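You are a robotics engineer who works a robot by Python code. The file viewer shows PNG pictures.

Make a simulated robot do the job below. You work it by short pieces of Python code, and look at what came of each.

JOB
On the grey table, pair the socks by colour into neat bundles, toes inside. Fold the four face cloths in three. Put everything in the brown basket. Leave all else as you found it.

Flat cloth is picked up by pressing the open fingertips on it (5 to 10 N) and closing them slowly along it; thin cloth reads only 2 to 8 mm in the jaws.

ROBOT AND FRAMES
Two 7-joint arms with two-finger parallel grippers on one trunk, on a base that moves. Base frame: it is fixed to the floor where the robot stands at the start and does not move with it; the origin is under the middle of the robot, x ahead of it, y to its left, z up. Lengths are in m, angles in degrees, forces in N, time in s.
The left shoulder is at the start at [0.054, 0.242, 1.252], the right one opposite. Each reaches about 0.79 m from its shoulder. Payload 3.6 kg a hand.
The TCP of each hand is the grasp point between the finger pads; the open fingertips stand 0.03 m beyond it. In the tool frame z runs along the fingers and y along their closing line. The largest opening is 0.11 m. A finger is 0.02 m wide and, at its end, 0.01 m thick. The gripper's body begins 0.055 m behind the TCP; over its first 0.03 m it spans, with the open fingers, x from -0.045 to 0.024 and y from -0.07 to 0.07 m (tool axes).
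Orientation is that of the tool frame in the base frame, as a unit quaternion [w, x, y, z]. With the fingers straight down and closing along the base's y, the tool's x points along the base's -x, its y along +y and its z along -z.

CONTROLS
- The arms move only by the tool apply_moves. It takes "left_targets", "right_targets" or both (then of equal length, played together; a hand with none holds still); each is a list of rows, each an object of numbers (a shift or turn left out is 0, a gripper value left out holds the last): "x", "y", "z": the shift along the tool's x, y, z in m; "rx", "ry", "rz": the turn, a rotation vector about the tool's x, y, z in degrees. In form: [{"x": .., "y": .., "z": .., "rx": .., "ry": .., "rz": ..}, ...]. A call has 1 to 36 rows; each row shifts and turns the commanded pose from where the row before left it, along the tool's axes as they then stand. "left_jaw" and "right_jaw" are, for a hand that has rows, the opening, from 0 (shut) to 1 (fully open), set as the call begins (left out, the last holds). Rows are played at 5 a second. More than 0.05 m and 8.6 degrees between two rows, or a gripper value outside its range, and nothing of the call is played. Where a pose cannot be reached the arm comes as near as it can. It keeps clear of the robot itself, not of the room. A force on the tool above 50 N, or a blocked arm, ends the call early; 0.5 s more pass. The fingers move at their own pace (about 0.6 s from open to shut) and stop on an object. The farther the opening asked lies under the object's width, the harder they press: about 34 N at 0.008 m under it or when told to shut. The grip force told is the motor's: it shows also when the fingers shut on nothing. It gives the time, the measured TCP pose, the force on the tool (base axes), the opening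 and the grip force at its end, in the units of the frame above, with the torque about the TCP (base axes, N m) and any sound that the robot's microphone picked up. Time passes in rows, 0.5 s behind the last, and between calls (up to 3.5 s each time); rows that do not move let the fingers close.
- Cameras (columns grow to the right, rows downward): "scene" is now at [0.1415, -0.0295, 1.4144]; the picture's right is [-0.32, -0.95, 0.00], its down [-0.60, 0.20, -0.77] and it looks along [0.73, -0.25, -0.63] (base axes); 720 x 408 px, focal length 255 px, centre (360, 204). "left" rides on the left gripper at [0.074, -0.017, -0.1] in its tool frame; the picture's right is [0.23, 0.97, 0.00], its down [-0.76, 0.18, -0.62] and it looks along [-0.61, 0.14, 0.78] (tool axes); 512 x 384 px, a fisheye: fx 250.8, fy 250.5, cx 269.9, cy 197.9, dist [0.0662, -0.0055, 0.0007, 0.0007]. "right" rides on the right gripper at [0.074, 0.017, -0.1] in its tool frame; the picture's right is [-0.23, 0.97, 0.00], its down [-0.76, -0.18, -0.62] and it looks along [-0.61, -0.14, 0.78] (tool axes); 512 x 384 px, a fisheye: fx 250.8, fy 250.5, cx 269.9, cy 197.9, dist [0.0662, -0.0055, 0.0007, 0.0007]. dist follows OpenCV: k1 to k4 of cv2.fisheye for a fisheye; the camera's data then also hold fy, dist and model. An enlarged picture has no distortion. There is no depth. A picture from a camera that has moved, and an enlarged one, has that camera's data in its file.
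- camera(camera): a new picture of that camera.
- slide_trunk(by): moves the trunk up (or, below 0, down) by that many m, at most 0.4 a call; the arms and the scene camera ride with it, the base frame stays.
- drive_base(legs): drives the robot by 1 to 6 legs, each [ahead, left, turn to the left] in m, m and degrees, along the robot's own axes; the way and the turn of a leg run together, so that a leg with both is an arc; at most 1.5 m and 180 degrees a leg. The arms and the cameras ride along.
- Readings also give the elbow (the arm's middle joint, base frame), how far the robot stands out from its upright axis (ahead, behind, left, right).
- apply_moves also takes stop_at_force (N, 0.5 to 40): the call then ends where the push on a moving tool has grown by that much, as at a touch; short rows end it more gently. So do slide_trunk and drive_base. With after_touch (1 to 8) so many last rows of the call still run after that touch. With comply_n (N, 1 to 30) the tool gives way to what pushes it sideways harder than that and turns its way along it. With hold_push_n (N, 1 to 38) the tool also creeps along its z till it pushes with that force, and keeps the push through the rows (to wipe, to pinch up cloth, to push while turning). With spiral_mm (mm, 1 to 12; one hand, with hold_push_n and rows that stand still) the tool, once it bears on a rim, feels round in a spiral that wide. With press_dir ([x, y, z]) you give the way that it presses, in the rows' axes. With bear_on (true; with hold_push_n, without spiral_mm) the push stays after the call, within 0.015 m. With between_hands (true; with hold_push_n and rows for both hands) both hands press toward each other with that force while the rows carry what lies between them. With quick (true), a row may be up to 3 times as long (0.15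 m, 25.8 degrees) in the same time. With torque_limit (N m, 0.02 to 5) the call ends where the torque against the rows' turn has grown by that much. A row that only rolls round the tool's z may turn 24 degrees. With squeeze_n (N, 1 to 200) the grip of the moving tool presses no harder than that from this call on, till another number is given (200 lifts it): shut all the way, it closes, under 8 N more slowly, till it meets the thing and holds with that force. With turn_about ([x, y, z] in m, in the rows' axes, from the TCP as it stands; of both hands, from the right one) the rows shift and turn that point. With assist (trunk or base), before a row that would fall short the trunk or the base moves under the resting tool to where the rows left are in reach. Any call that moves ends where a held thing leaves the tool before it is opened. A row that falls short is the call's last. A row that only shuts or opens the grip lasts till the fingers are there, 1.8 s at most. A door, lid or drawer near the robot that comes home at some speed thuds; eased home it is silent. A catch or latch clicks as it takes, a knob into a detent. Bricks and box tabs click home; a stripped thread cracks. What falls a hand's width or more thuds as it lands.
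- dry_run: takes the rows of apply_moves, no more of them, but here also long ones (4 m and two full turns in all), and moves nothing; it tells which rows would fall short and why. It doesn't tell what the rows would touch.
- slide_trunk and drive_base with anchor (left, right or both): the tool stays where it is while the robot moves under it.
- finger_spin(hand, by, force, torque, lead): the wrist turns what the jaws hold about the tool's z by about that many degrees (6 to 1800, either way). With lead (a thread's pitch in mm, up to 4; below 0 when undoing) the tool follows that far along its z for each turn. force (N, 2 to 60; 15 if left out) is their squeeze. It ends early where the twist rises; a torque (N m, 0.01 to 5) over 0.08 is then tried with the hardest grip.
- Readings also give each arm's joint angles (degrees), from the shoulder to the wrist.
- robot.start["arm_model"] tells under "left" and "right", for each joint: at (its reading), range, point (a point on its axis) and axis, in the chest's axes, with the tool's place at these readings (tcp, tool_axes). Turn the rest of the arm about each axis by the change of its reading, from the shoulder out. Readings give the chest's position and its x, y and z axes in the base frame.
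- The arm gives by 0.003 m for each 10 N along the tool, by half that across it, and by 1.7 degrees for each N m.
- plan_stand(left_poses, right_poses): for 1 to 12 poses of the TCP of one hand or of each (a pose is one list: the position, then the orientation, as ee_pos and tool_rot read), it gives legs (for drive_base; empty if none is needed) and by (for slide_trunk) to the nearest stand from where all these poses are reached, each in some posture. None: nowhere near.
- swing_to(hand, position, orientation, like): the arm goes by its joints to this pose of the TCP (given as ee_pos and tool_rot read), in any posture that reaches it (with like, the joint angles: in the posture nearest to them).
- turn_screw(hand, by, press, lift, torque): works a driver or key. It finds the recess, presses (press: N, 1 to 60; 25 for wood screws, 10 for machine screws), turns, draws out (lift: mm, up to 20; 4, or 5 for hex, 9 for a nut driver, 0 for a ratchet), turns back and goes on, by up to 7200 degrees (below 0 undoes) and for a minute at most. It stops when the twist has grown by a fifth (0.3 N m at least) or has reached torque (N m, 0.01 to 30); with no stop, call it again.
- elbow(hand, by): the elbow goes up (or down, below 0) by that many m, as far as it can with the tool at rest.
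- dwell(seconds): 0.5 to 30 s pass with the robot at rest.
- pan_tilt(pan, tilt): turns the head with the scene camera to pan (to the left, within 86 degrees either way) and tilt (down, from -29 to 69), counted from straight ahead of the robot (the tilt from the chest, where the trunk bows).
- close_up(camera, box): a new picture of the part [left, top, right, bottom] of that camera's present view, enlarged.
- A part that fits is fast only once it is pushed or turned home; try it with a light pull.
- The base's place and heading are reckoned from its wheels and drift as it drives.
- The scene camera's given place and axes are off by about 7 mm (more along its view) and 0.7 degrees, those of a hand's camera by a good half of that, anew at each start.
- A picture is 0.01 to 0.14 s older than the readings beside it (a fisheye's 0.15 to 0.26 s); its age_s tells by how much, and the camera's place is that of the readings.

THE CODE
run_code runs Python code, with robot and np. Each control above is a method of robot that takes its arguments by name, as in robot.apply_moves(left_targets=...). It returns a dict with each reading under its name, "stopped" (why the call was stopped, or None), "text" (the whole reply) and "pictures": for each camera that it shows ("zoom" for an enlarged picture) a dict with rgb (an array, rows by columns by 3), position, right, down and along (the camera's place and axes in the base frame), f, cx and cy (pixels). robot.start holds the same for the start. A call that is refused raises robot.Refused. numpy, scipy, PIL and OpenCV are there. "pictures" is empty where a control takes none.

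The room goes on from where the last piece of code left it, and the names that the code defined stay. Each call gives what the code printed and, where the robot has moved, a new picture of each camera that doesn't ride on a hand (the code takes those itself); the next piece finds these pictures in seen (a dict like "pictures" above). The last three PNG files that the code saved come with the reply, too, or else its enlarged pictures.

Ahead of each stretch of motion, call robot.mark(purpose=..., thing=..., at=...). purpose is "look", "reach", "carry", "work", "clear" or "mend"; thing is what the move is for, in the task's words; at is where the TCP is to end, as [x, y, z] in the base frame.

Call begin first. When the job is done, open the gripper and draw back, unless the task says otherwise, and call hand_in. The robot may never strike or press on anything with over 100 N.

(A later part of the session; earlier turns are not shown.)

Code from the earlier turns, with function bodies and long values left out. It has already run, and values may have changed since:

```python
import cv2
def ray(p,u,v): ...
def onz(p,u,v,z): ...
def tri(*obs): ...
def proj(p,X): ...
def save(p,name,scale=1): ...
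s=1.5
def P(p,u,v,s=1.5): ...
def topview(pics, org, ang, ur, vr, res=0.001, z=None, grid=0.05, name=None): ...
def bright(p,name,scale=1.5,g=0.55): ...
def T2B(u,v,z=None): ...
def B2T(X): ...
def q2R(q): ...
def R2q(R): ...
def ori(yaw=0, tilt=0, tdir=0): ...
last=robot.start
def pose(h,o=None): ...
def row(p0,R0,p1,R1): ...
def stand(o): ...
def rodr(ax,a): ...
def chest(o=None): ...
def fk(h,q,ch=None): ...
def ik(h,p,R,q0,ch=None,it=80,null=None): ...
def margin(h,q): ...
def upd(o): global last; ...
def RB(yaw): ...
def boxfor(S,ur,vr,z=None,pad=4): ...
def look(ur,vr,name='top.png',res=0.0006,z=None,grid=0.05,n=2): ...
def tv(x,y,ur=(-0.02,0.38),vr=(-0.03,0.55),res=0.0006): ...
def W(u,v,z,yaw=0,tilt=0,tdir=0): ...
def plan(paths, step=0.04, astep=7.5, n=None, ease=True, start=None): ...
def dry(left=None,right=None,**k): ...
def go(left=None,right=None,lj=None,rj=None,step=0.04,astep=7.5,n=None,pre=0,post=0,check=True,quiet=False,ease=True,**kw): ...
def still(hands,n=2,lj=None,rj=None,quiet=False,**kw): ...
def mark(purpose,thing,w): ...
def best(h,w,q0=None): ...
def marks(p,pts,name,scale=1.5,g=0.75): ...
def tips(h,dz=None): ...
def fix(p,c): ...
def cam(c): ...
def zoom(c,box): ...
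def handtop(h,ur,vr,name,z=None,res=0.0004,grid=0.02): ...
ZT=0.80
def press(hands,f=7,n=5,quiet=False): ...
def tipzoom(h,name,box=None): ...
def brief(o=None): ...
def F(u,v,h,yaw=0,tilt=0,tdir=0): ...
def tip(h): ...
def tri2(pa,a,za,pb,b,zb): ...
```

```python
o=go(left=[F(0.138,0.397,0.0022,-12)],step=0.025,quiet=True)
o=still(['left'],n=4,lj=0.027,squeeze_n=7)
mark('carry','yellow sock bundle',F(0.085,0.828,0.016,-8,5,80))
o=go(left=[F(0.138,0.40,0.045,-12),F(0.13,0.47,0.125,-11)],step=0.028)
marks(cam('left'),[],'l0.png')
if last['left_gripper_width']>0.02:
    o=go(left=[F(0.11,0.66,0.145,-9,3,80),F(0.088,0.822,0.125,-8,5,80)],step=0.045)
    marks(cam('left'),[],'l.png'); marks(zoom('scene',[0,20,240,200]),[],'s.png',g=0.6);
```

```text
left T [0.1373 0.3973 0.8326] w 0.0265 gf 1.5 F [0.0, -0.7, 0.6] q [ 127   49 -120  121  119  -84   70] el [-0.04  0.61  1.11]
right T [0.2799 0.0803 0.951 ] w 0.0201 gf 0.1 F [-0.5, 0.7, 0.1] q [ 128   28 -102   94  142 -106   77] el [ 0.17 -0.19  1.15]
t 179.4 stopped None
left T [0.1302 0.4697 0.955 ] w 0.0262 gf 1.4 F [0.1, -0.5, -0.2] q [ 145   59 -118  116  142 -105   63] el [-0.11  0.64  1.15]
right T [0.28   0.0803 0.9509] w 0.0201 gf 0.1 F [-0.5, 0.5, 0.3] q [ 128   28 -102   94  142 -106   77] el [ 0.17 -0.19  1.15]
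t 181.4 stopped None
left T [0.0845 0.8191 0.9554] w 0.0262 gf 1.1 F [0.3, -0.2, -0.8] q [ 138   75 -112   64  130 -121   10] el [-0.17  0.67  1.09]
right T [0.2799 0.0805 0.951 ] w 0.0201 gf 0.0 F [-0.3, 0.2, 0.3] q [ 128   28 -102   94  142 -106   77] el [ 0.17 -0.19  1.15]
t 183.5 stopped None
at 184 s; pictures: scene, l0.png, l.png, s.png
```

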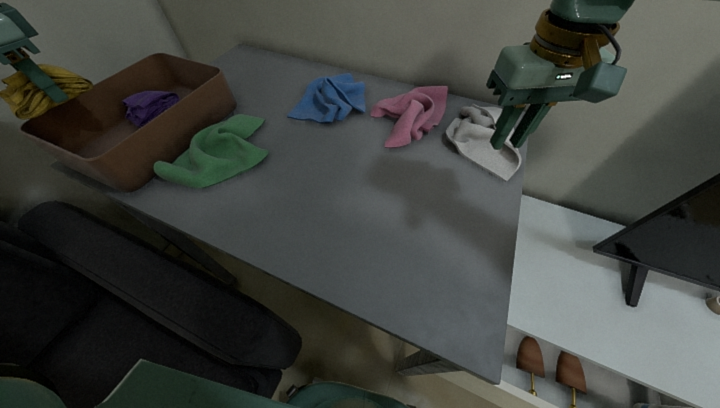

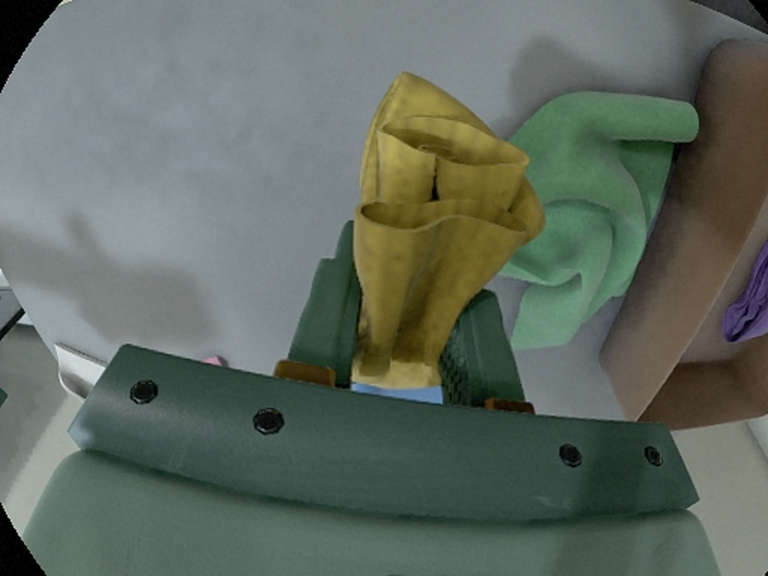

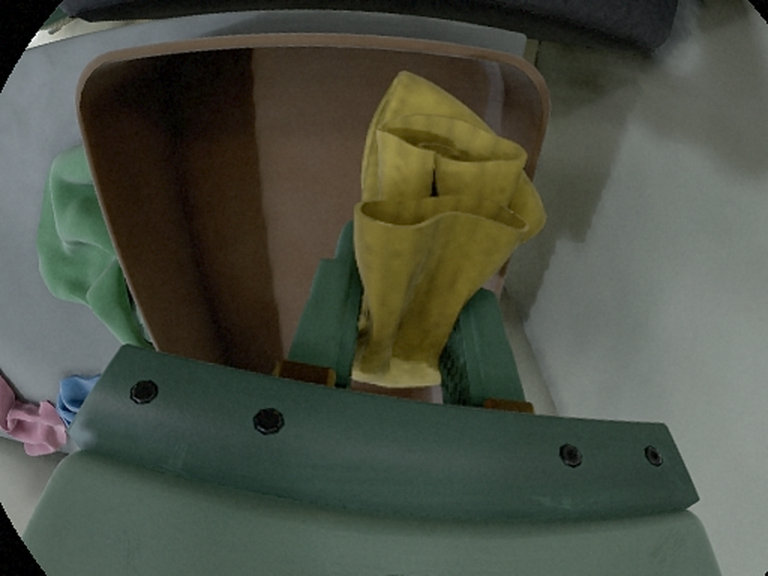

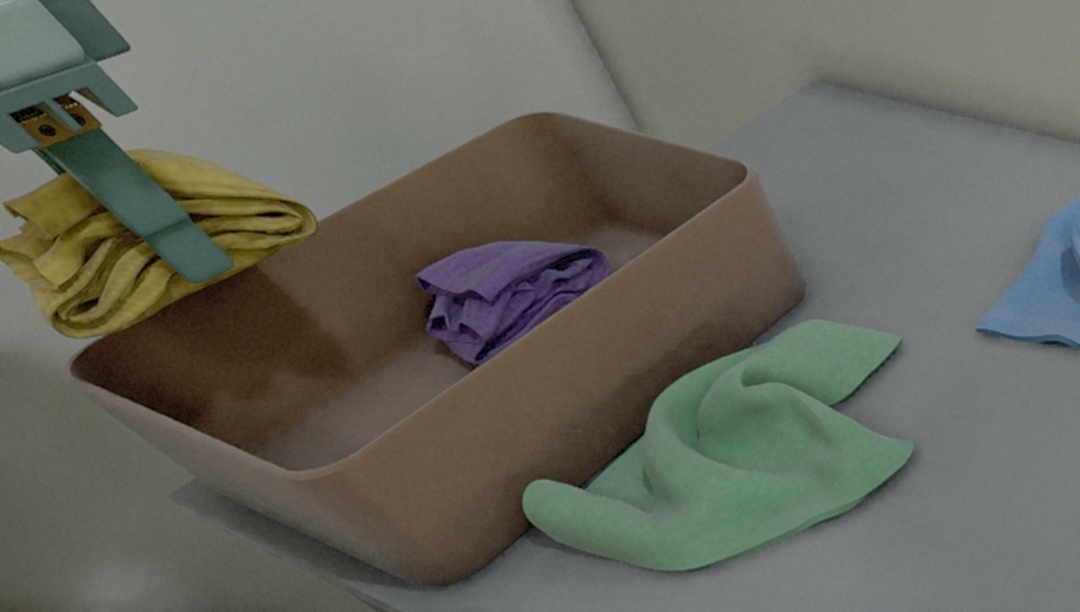

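```python
o=go(left=[F(0.086,0.826,0.016,-6,5,80)],step=0.025)
mark('clear','yellow sock bundle',F(0.11,0.76,0.14,-15))
o=still(['left'],n=3,lj=0.056,quiet=True)
o=go(left=[F(0.086,0.820,0.08,-6,5,80),F(0.105,0.77,0.145,-12,3,80)],step=0.03)
marks(cam('left'),[],'l.png',g=0.6); marks(zoom('scene',[10,50,200,190]),[],'s.png',g=0.6)
zg=zoom('scene',[140,100,285,200]); marks(zg,[],'g.png');
```

```text
left T [0.0868 0.8233 0.8456] w 0.0262 gf 1.0 F [0.3, -0.1, 0.3] q [ 126   77 -118   66  122  -96    1] el [-0.17  0.67  1.07]
right T [0.2799 0.0804 0.9509] w 0.0201 gf 0.1 F [-0.5, 0.6, 0.4] q [ 128   28 -102   94  142 -106   77] el [ 0.17 -0.19  1.15]
t 189.5 stopped None
left T [0.1048 0.7689 0.975 ] w 0.0561 gf 0.0 F [0.5, -0.3, 0.1] q [ 140   74 -111   72  137 -126   18] el [-0.16  0.66  1.1 ]
right T [0.2798 0.0805 0.9509] w 0.0201 gf 0.0 F [-0.6, 0.1, 0.3] q [ 128   28 -102   94  142 -106   77] el [ 0.17 -0.19  1.15]
t 196.7 stopped None
at 197 s; pictures: scene, l.png, s.png, g.png
```

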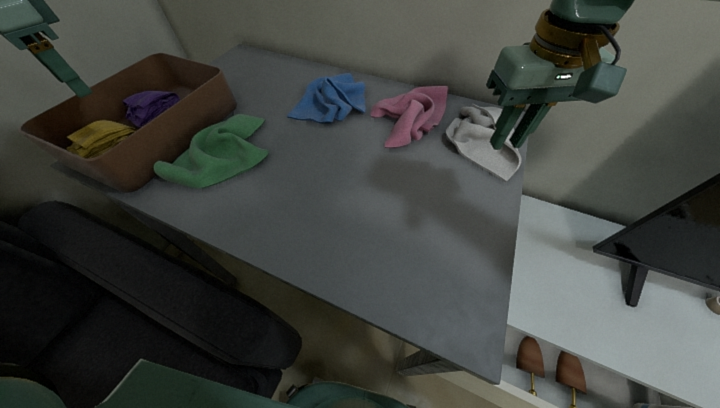

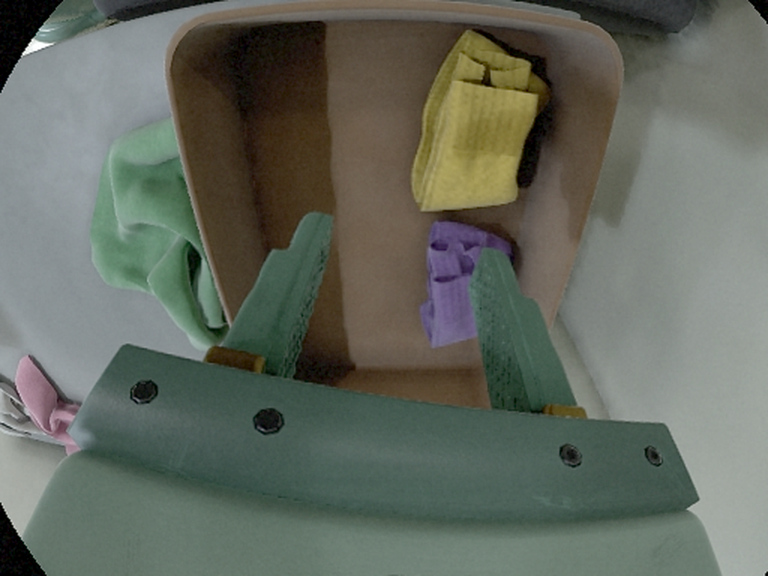

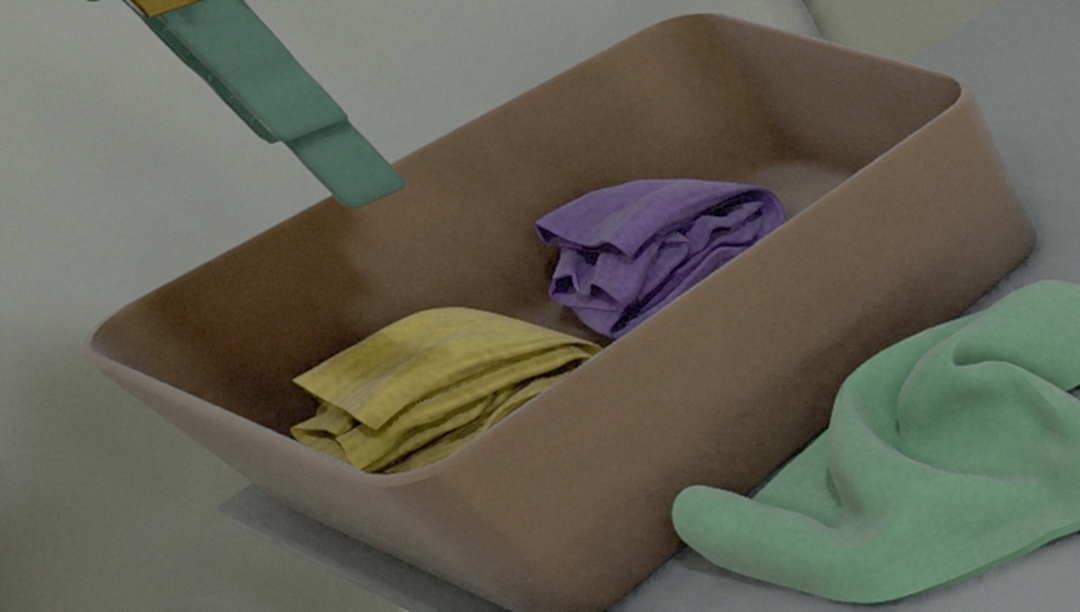

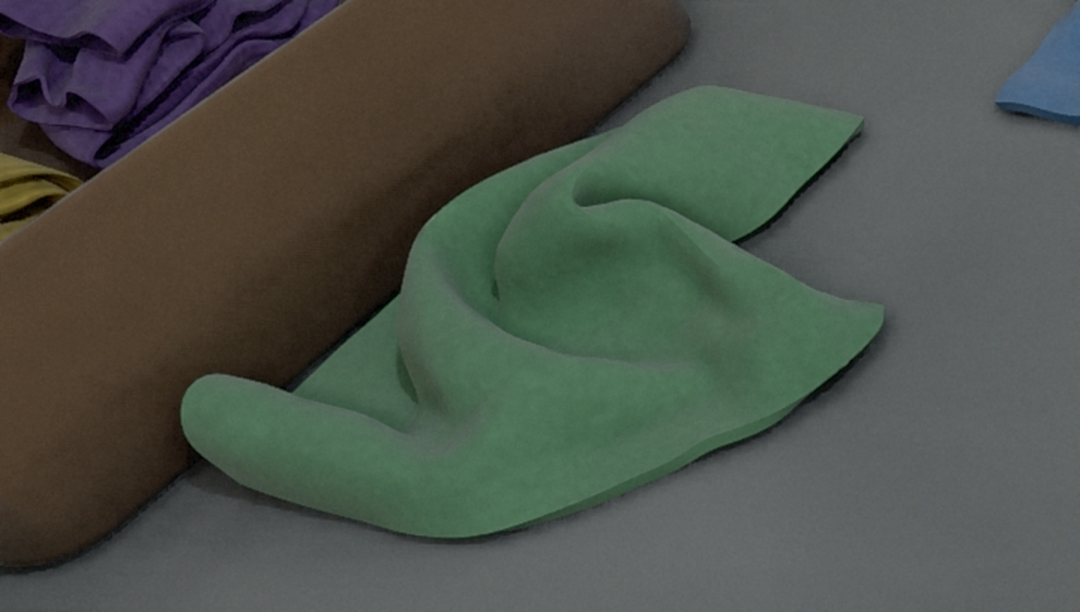

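```python
_=look((0.03,0.35),(0.44,0.74),res=0.0004,z=0.808,grid=0.02,n=2)
print('B',B2T(onz(zg,883/s,310/s,0.812)),'A',B2T(onz(zg,863/s,118/s,0.808)))
mark('reach','green cloth',F(0.20,0.515,0.004,30))
o=go(left=[F(0.15,0.62,0.145,5),F(0.18,0.535,0.12,28)],lj=0.034,step=0.04)
L=cam('left'); marks(L,[],'l.png'); zl=zoom('left',[230,20,490,280]); marks(zl,[],'l2.png');
```

```text
B [0.2098 0.4977 0.812 ] A [0.2965 0.5723 0.808 ]
left T [0.1806 0.5343 0.9501] w 0.035 gf 0.0 F [0.1, -0.2, 0.4] q [ 143   57 -123   99  142 -104   86] el [-0.09  0.63  1.15]
right T [0.2799 0.0805 0.951 ] w 0.0201 gf 0.1 F [-0.7, 0.3, 0.3] q [ 128   28 -102   94  142 -106   77] el [ 0.17 -0.19  1.15]
t 198.6 stopped None
at 199 s; pictures: scene, top.png, l.png, l2.png
```

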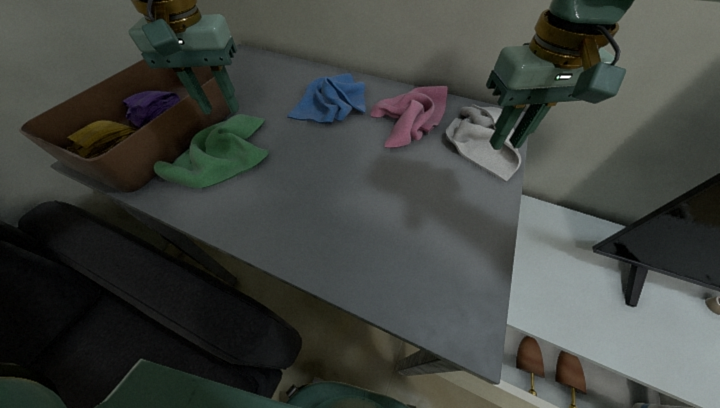

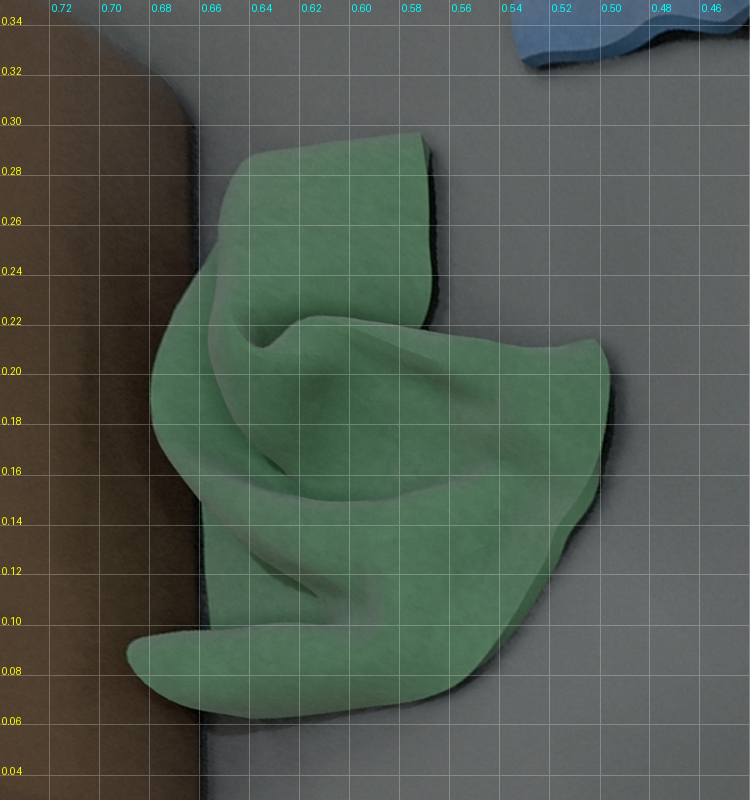

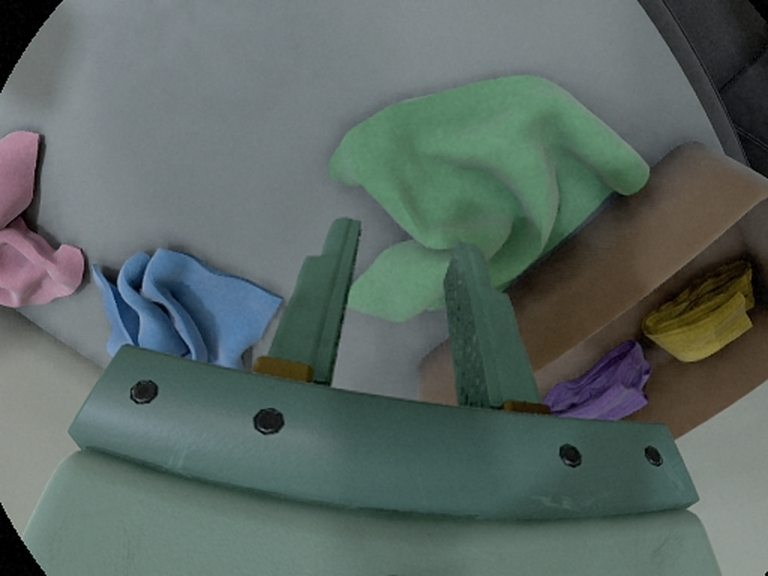

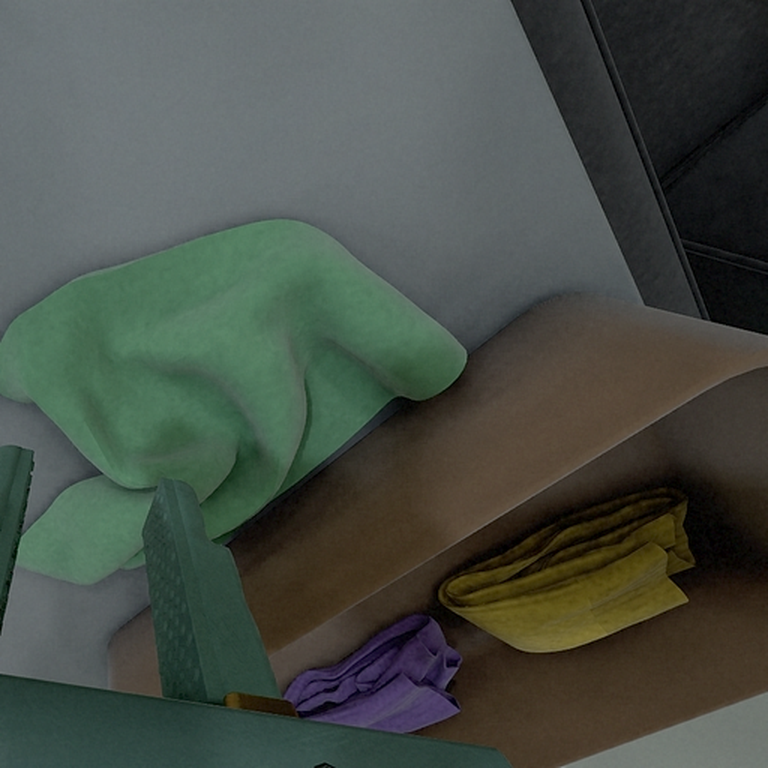

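```python
def enh(p,name,scale=1.5,lo=1,hi=99.5):
    a=p['rgb'].astype(np.float32); a=cv2.bilateralFilter(a,5,12,3)
    l_,h_=np.percentile(a,lo),np.percentile(a,hi)
    a=np.clip((a-l_)/(h_-l_),0,1)**0.9*255; save(a.astype(np.uint8),name,scale)
enh(zoom('left',[205,60,325,180]),'l.png'); enh(zoom('scene',[190,112,290,190]),'s.png')
enh(zoom('left',[220,120,340,240]),'l2.png')
```

```text
at 199 s; pictures: l.png, s.png, l2.png
```

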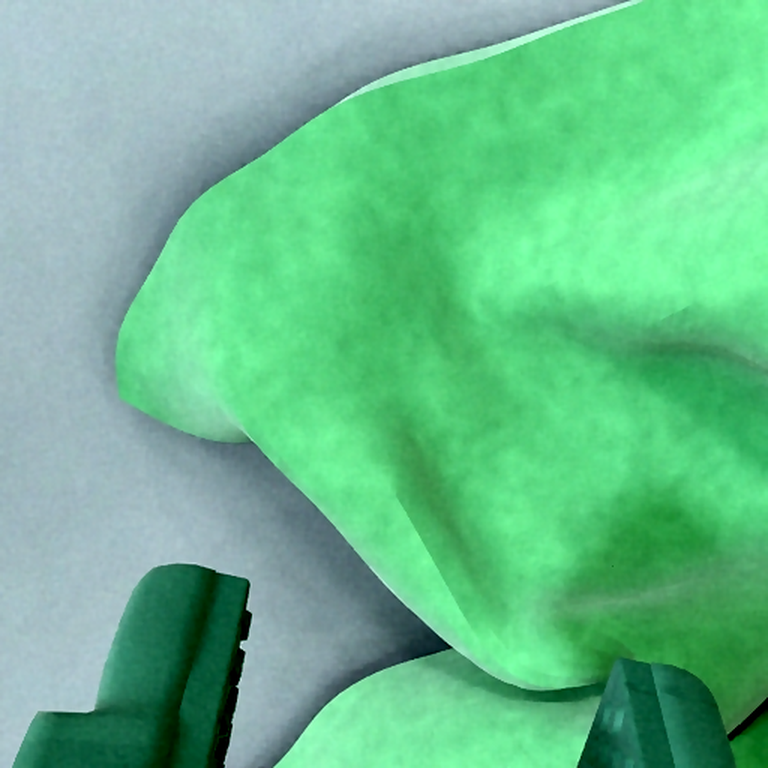

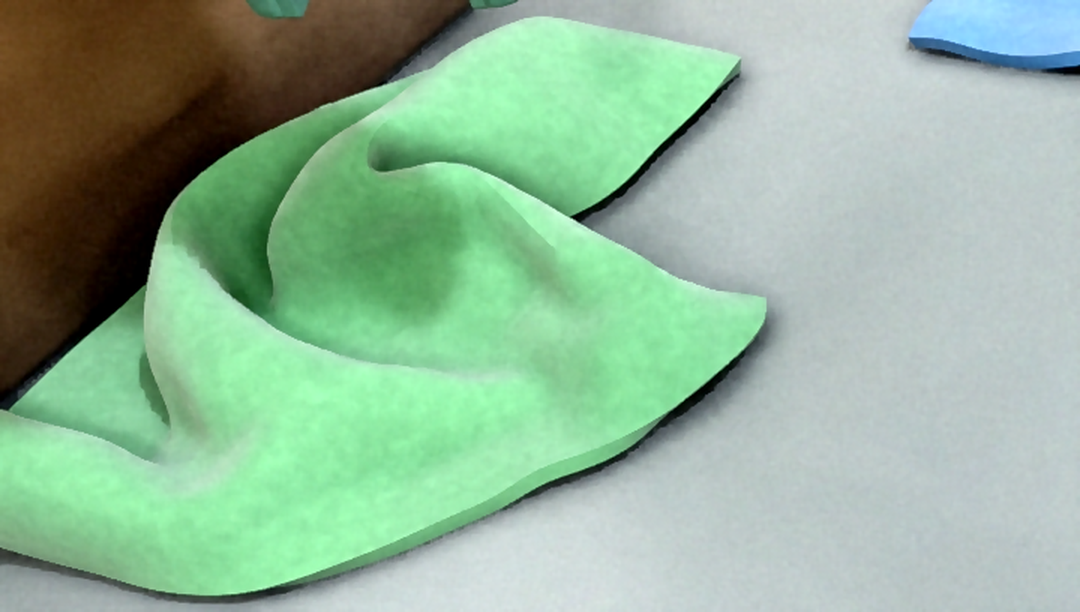

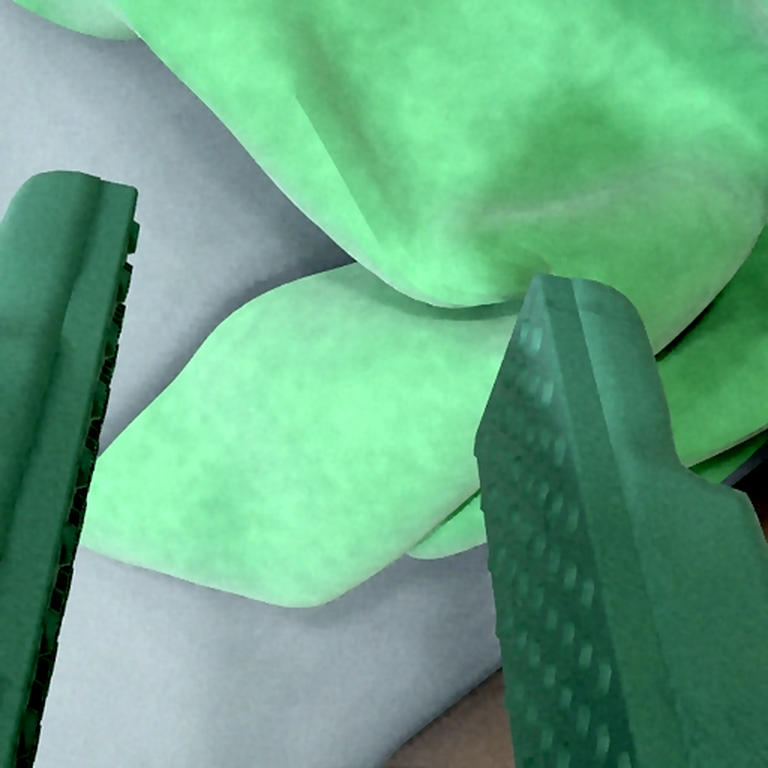

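```python
mark('reach','green cloth',F(0.289,0.579,0.004,-138))
o=go(left=[F(0.235,0.545,0.11,-55),F(0.285,0.572,0.05,-138)],astep=8.3)
_=handtop('left',(0.18,0.36),(0.50,0.70),'l.png',z=0.807,res=0.0003)
L=cam('left'); S=cam('scene'); marks(L,tips('left',ZT+0.004),'l2.png');
```

```text
left T [0.2854 0.5729 0.8797] w 0.035 gf 0.1 F [-0.1, -0.4, 0.3] q [ 106   44  -84   65  126 -117  -89] el [-0.    0.6   1.05]
right T [0.2802 0.0803 0.9508] w 0.0201 gf 0.0 F [-0.6, 0.2, 0.1] q [ 128   28 -102   94  142 -106   77] el [ 0.17 -0.19  1.15]
t 203.4 stopped None
at 203 s; pictures: scene, l.png, l2.png
```

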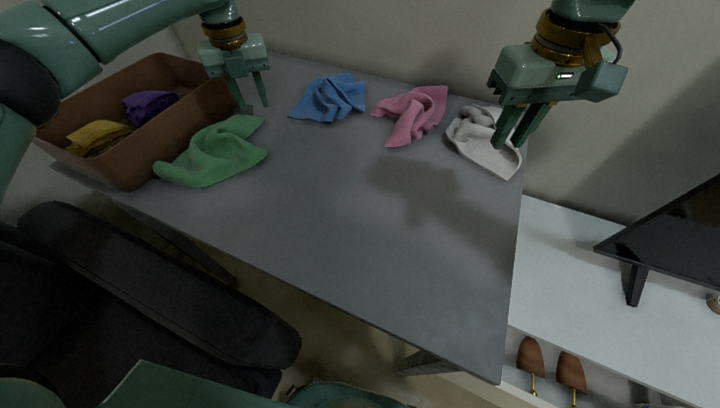

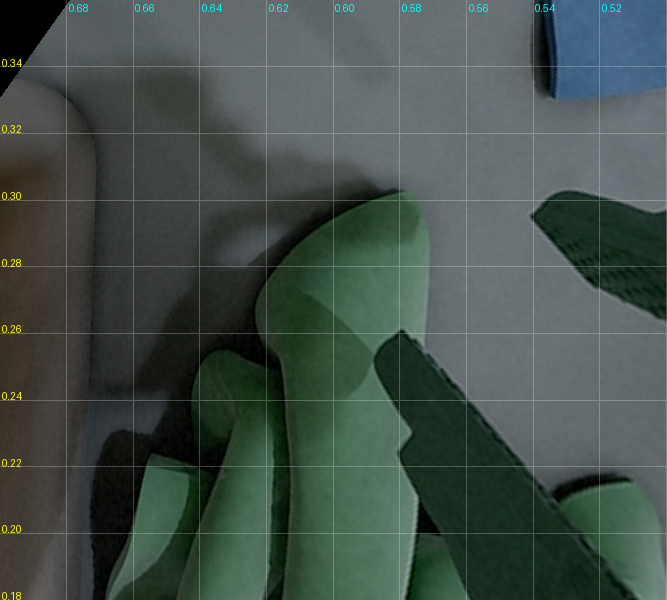

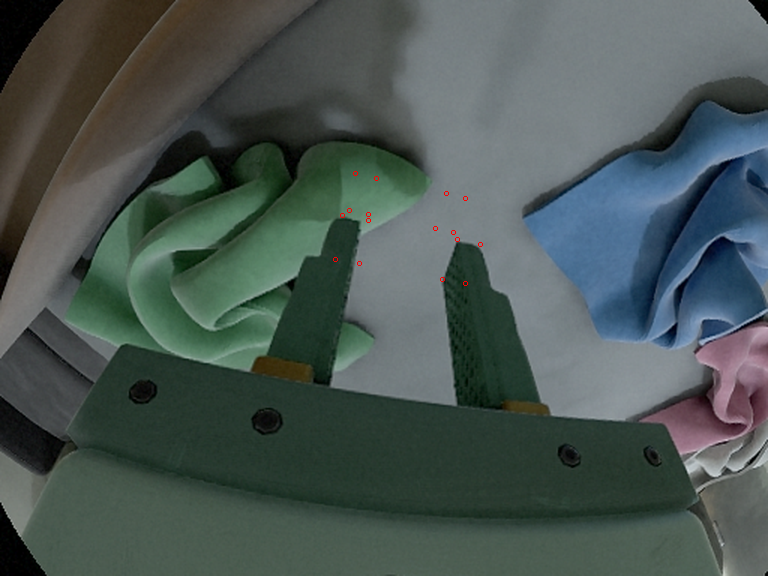

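```python
o=go(left=[F(0.292,0.585,0.016,-137)],step=0.025,quiet=True)
press(['left'],f=7,n=5)
tipzoom('left','l1.png')
o=still(['left'],n=4,lj=0,hold_push_n=7,squeeze_n=40)
tipzoom('left','l0.png')
for w in [F(0.2,0.35,0.37,-90,45,-90),F(0.2,0.35,0.37,-90,30,-90),F(0.2,0.35,0.37,-90,45,-45),F(0.2,0.35,0.37,-90,45,0),F(0.15,0.32,0.30,-90,30,-90),F(0.15,0.32,0.30,-90,0,-90),F(0.15,0.32,0.30,-90,35,-45)]: print(best('left',w))
dry(left=[F(0.28,0.57,0.06,-135),F(0.24,0.46,0.2,-115,20,-60),F(0.2,0.35,0.37,-90,45,-60)]);
```

```text
left T [0.2915 0.5844 0.8365] w 0.035 gf 0.0 F [1.3, -0.3, 4.8] q [ 101   42  -82   61  120 -111  -94] el [0.   0.59 1.02]
right T [0.2798 0.0802 0.9511] w 0.0201 gf 0.2 F [-0.6, 0.0, -0.4] q [ 128   28 -102   94  142 -106   77] el [ 0.17 -0.19  1.15]
t 205.4 stopped None
left T [0.2916 0.5847 0.838 ] w 0.0031 gf 33.5 F [-1.3, 0.9, 8.3] q [ 101   42  -82   60  120 -111  -94] el [0.   0.59 1.03]
right T [0.2795 0.0799 0.9511] w 0.0201 gf 0.1 F [-1.1, 0.2, 0.2] q [ 128   28 -102   94  142 -106   77] el [ 0.17 -0.19  1.15]
t 206.6 stopped None
None
None
(np.float64(21.8511029456846), array([ 116.,   46.,  -44.,  103.,  142., -115.,    3.]), array([-0.03,  0.61,  1.1 ]))
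(np.float64(29.78718926501446), array([ 136.,   43.,  -66.,  114.,  131., -124.,   15.]), array([-0.04,  0.59,  1.18]))
None
None
(np.float64(20.01227305742114), array([ 121.,   51.,  -57.,  118.,  144., -109.,   10.]), array([-0.05,  0.62,  1.11]))
DRY: every row is in reach
at 207 s; pictures: scene, l1.png, l0.png
```

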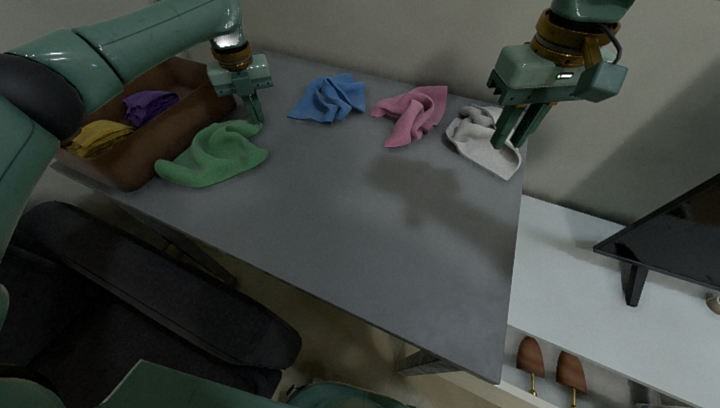

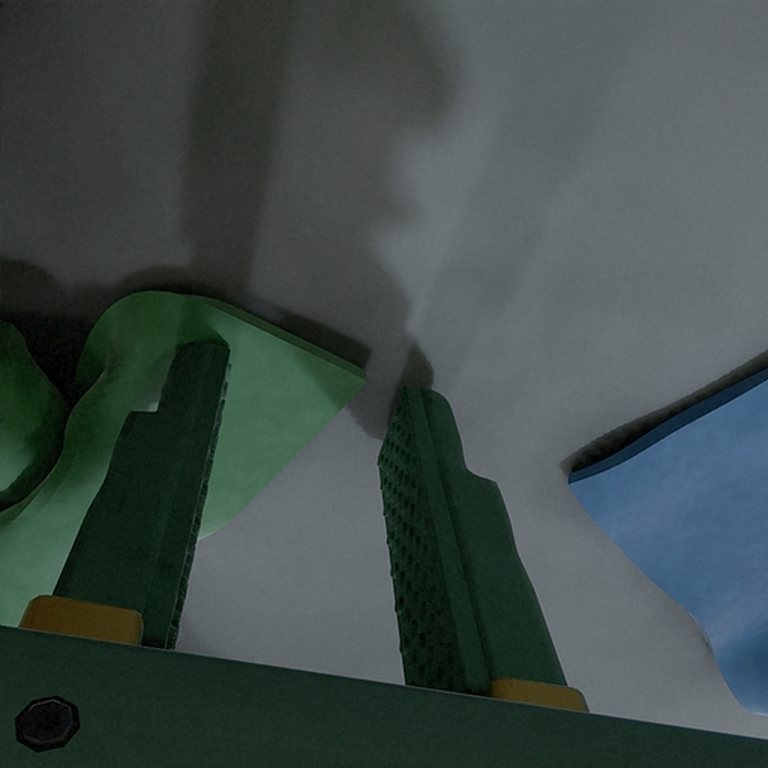

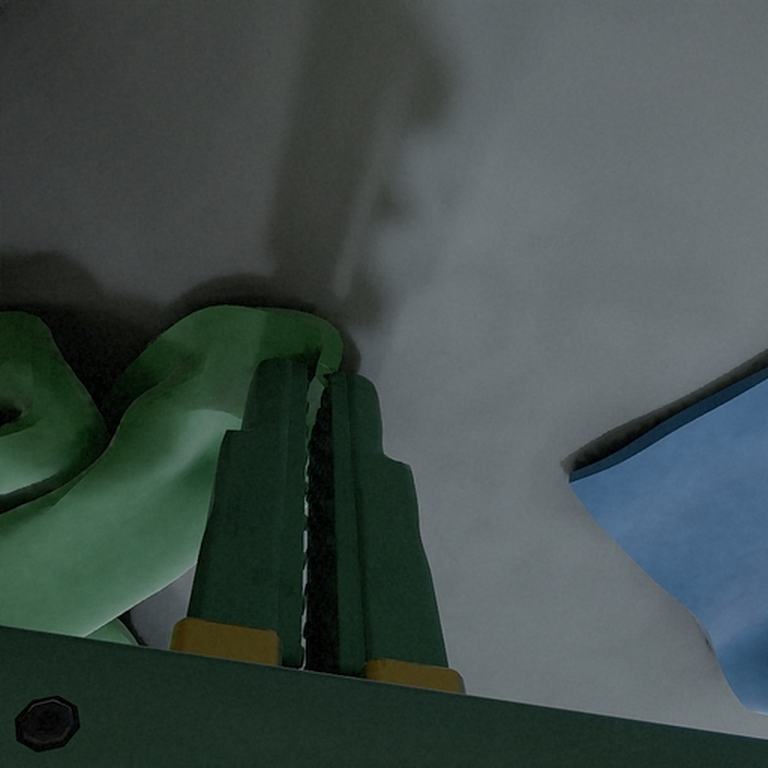

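```python
mark('carry','green cloth',F(0.2,0.33,0.36,-90,45,-30))
o=go(left=[F(0.275,0.575,0.06,-135),F(0.235,0.50,0.21,-118,20,-30),F(0.2,0.33,0.36,-90,45,-30)],step=0.035,post=3)
marks(cam('left'),[],'l.png'); marks(cam('right'),[],'r.png'); marks(zoom('scene',[170,0,470,250]),[],'s.png');
```

```text
left T [0.1814 0.3398 1.1779] w 0.0027 gf 33.8 F [-1.3, -0.8, 1.8] q [138  52 -74 113 132 -93  -3] el [-0.07  0.62  1.17]
right T [0.2799 0.08   0.9507] w 0.0201 gf 0.0 F [-0.9, 0.3, 0.2] q [ 128   28 -102   94  142 -106   77] el [ 0.17 -0.19  1.15]
t 210.1 stopped None
at 211 s; pictures: scene, l.png, r.png, s.png
```

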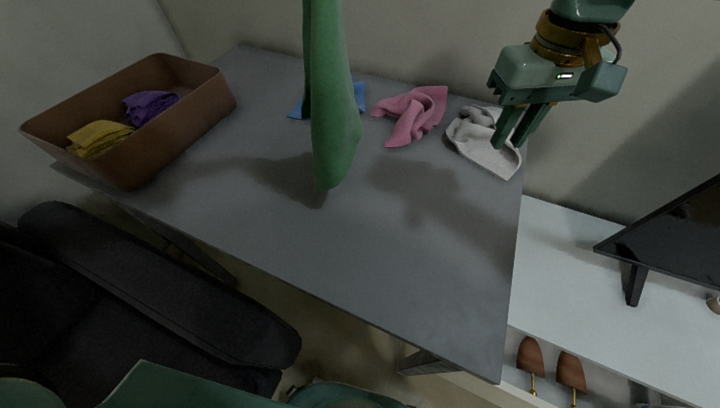

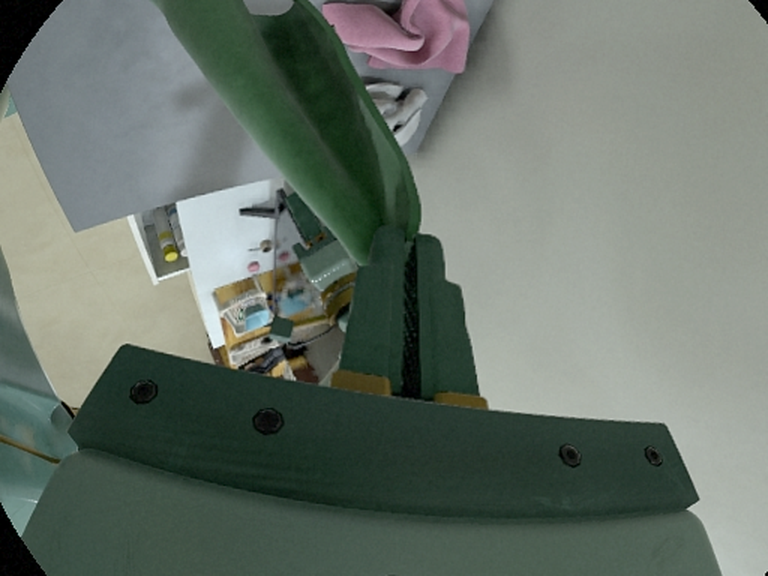

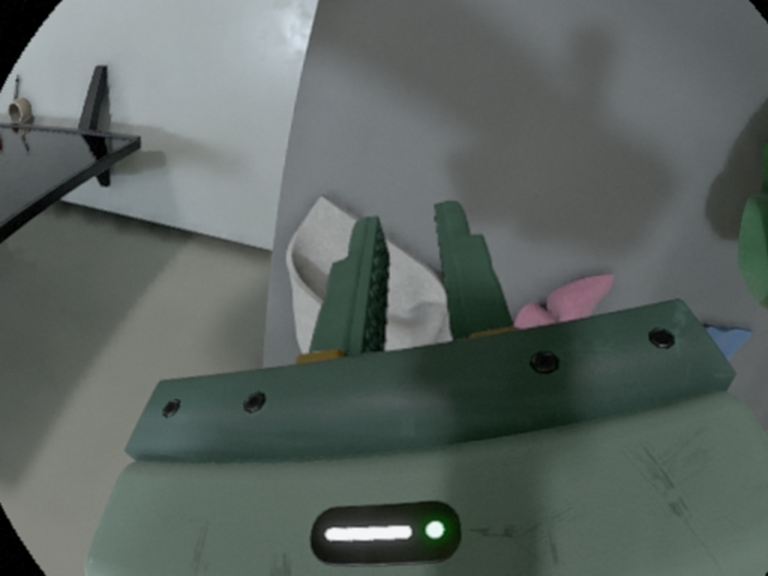

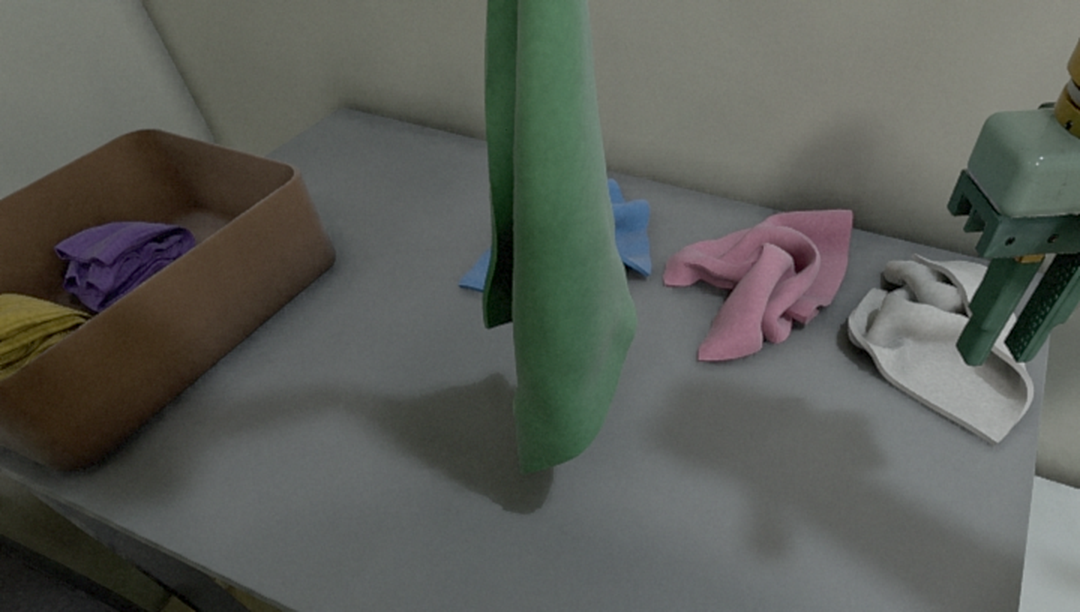

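```python
wl=F(0.23,0.37,0.375,-200,45,-45); wr=F(0.2,0.16,0.15,85,68,85)
print(best('left',wl),best('right',wr))
mark('reach','second corner of the green cloth',wr)
o=go(left=[F(0.215,0.35,0.37,-145,45,-38),wl],right=[F(0.24,0.12,0.14,58,34,85),wr],rj=0.035,astep=8,post=4)
marks(cam('left'),[],'l.png'); marks(cam('right'),[],'r.png'); marks(zoom('scene',[190,0,490,230]),[],'s.png');
```

```text
(np.float64(0.0), array([ 103.,   25.,  -16.,   95.,  157., -164.,  -76.]), array([0.05, 0.54, 1.06])) (np.float64(14.30855094347777), array([ 49.,  26., -20., 130., 102., -88.,  13.]), array([ 0.08, -0.21,  0.82]))
left T [0.2154 0.3853 1.1957] w 0.0024 gf 33.4 F [-1.7, -0.7, 2.1] q [ 119   46  -50   95  141 -112 -116] el [-0.03  0.61  1.12]
right T [0.1986 0.1318 0.9622] w 0.0354 gf 0.2 F [-1.0, 0.4, -0.1] q [ 83  55 -66 130  98 -39   4] el [ 0.11 -0.32  0.98]
t 215.2 stopped None
at 216 s; pictures: scene, l.png, r.png, s.png
```

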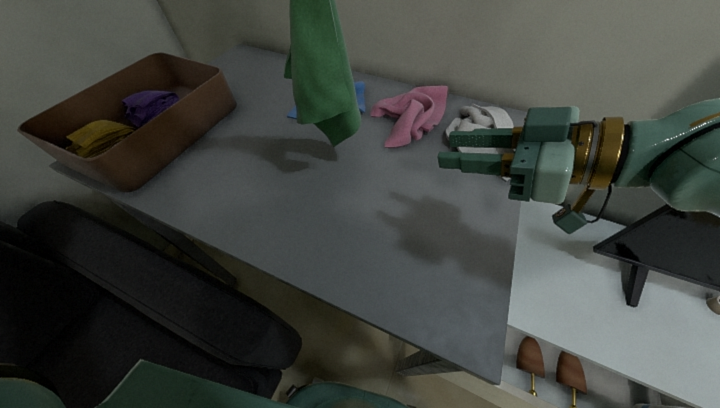

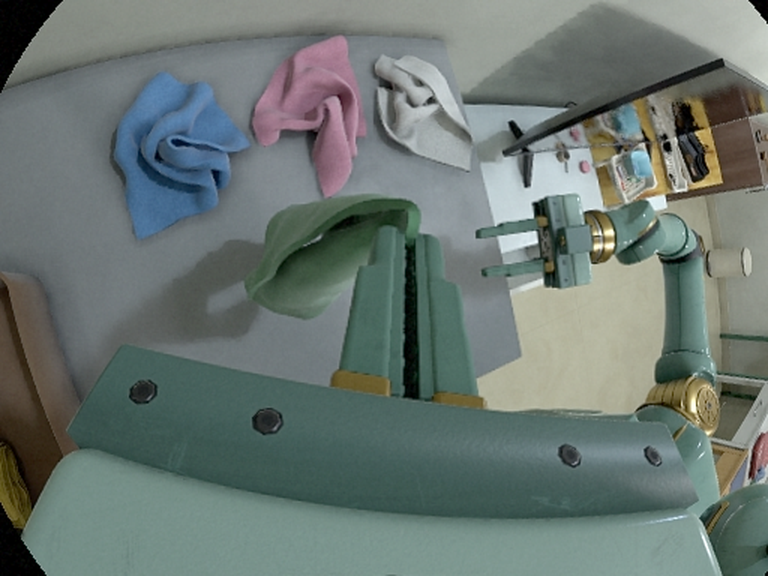

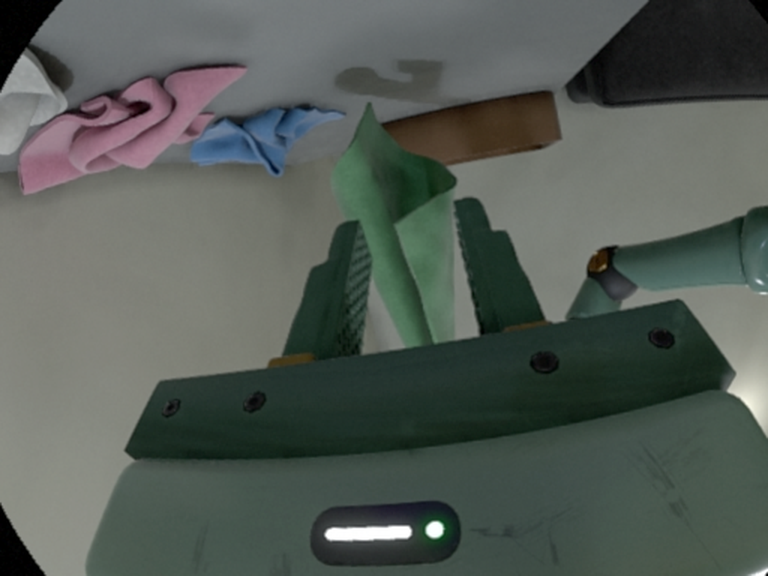

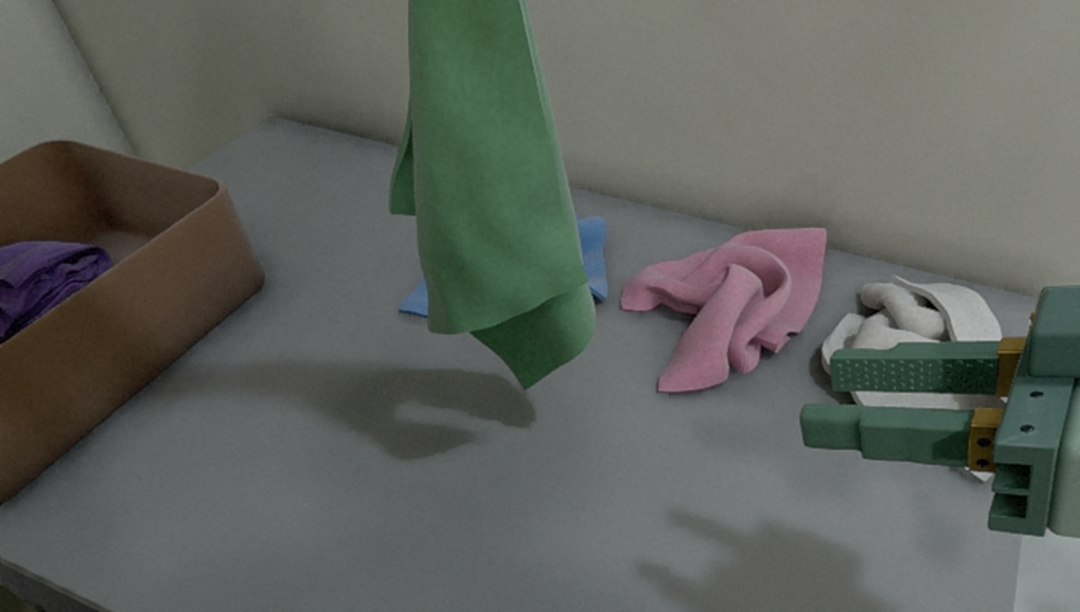

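```python
zs=zoom('scene',[270,30,400,160]); enh(zs,'s.png'); zr=zoom('right',[190,55,370,235]); enh(zr,'r.png'); zl=zoom('left',[150,90,300,240]); enh(zl,'l.png')
print(zs['rgb'].shape)
```

```text
(408, 720, 3)
at 219 s; pictures: s.png, r.png, l.png
```

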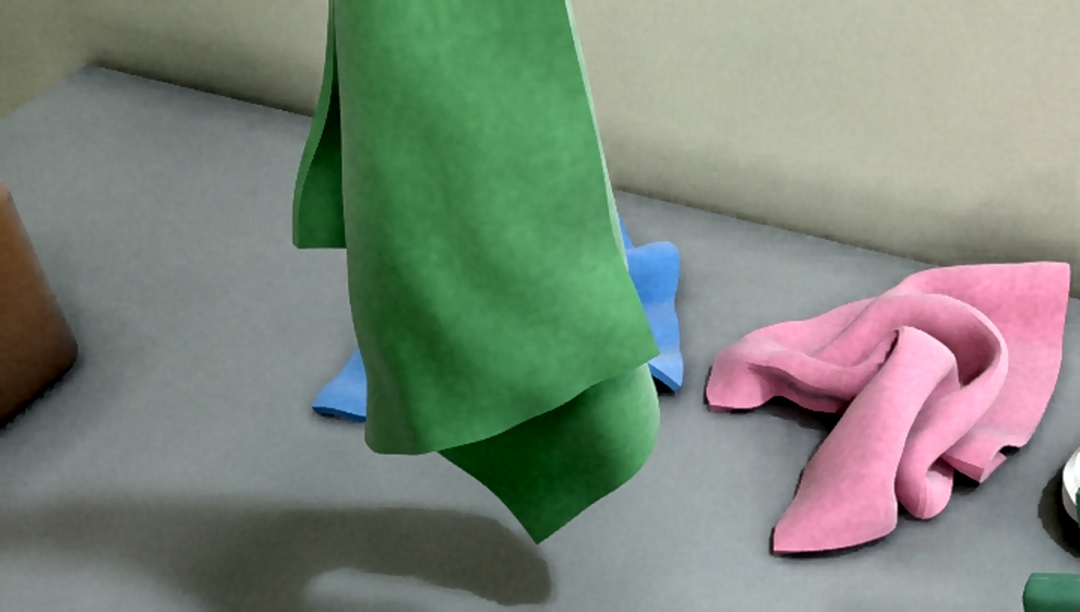

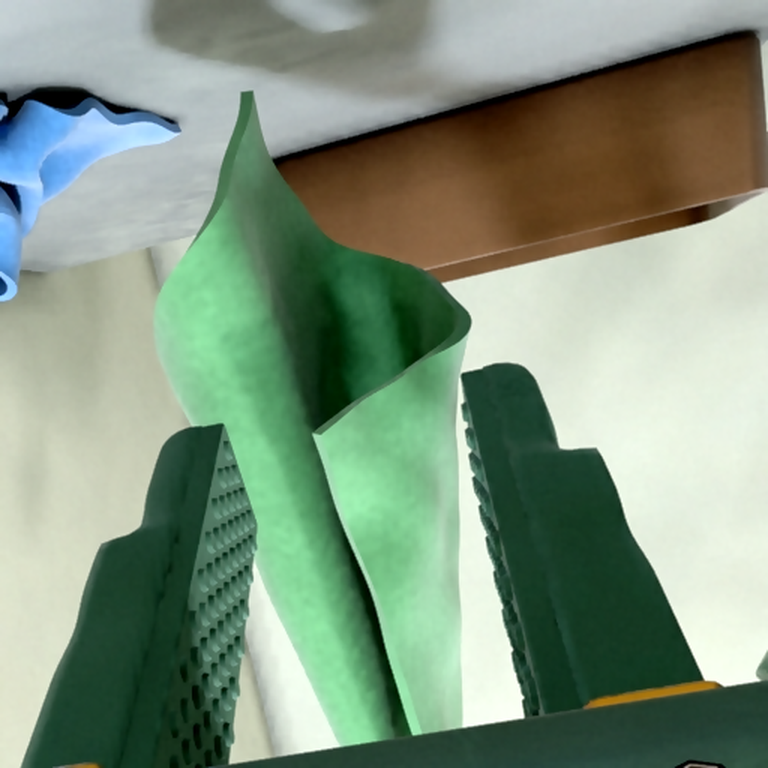

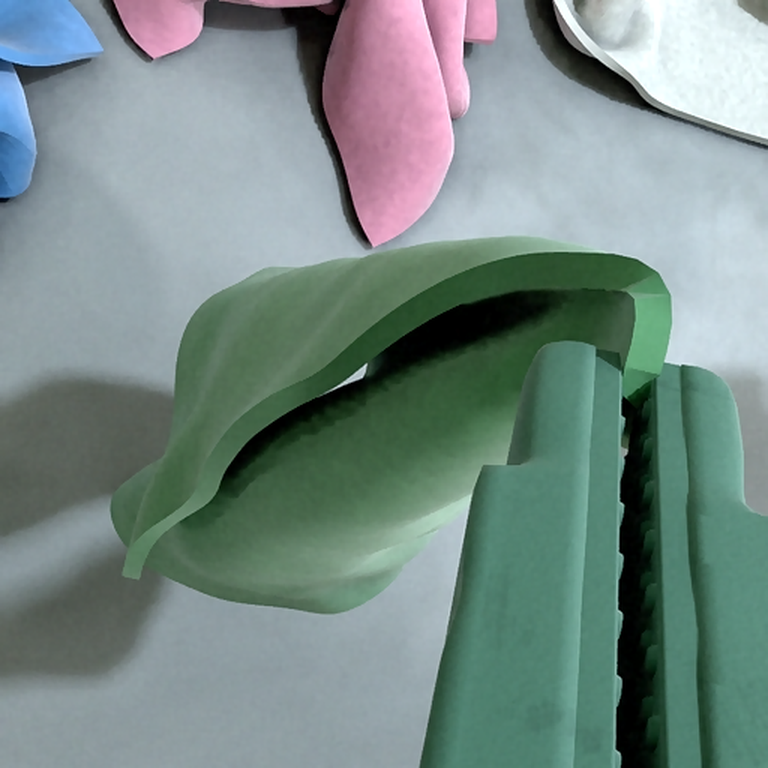

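```python
def TT(*obs):
    X,e=tri(*obs); X=B2T(X); X[2]-=ZT; return X,e
c,e=TT(P(zs,657,356),P(zr,316,433)); print('corner',c,e)
print('bottom',TT(P(zs,538,544),P(zr,247,92)))
print('D',TT(P(zs,296,247),P(zl,131,577)))
def curve_tri(pa,A,pb,Bc,sa=1.5,sb=1.5):
    Bc=np.array(Bc,float); t=np.r_[0,np.cumsum(np.linalg.norm(np.diff(Bc,axis=0),axis=1))]
    ts=np.linspace(0,t[-1],200); Bs=np.stack([np.interp(ts,t,Bc[:,0]),np.interp(ts,t,Bc[:,1])],1)
    for a in A:
        r=[TT((pa,a[0]/sa,a[1]/sa),(pb,b[0]/sb,b[1]/sb)) for b in Bs]
        i=int(np.argmin([abs(x[1][0]-E0) if False else x[1][0] for x in r])); print(a,r[i][0],r[i][1],np.round(Bs[i]))
print('side edge'); curve_tri(zs,[(642,312),(628,270),(612,200),(595,100)],zr,[(316,433),(335,505),(365,585),(385,660),(415,735)])
print('bottom edge'); curve_tri(zs,[(620,370),(580,392),(520,425),(450,450)],zr,[(316,433),(370,395),(420,360),(455,338),(468,322),(450,295),(420,268)])
print(tip('left'),tip('right'))
```

```text
corner [0.2383 0.2998 0.1557] [0.0001, 0.0001]
bottom (array([0.2495, 0.3591, 0.0446]), [0.0005, 0.0005])
D (array([0.2213, 0.4229, 0.1711]), [0.0013, 0.0013])
side edge
(642, 312) [0.2391 0.3054 0.1688] [0.0001, 0.0001] [326. 472.]
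(628, 270) [0.2395 0.3101 0.1813] [0.0, 0.0] [336. 507.]
(612, 200) [0.2371 0.3135 0.2032] [0.0, 0.0] [358. 567.]
(595, 100) [0.2359 0.3171 0.2301] [0.0001, 0.0001] [379. 638.]
bottom edge
(620, 370) [0.2309 0.3094 0.1525] [0.0001, 0.0001] [342. 415.]
(580, 392) [0.2205 0.3188 0.1482] [0.0, 0.0] [375. 391.]
(520, 425) [0.2052 0.3329 0.1417] [0.0001, 0.0001] [422. 359.]
(450, 450) [0.1914 0.3518 0.1355] [0.0001, 0.0001] [462. 329.]
[0.2304 0.3703 0.3745] [0.201  0.1595 0.151 ]
at 219 s; pictures: none, as the robot has not moved
```

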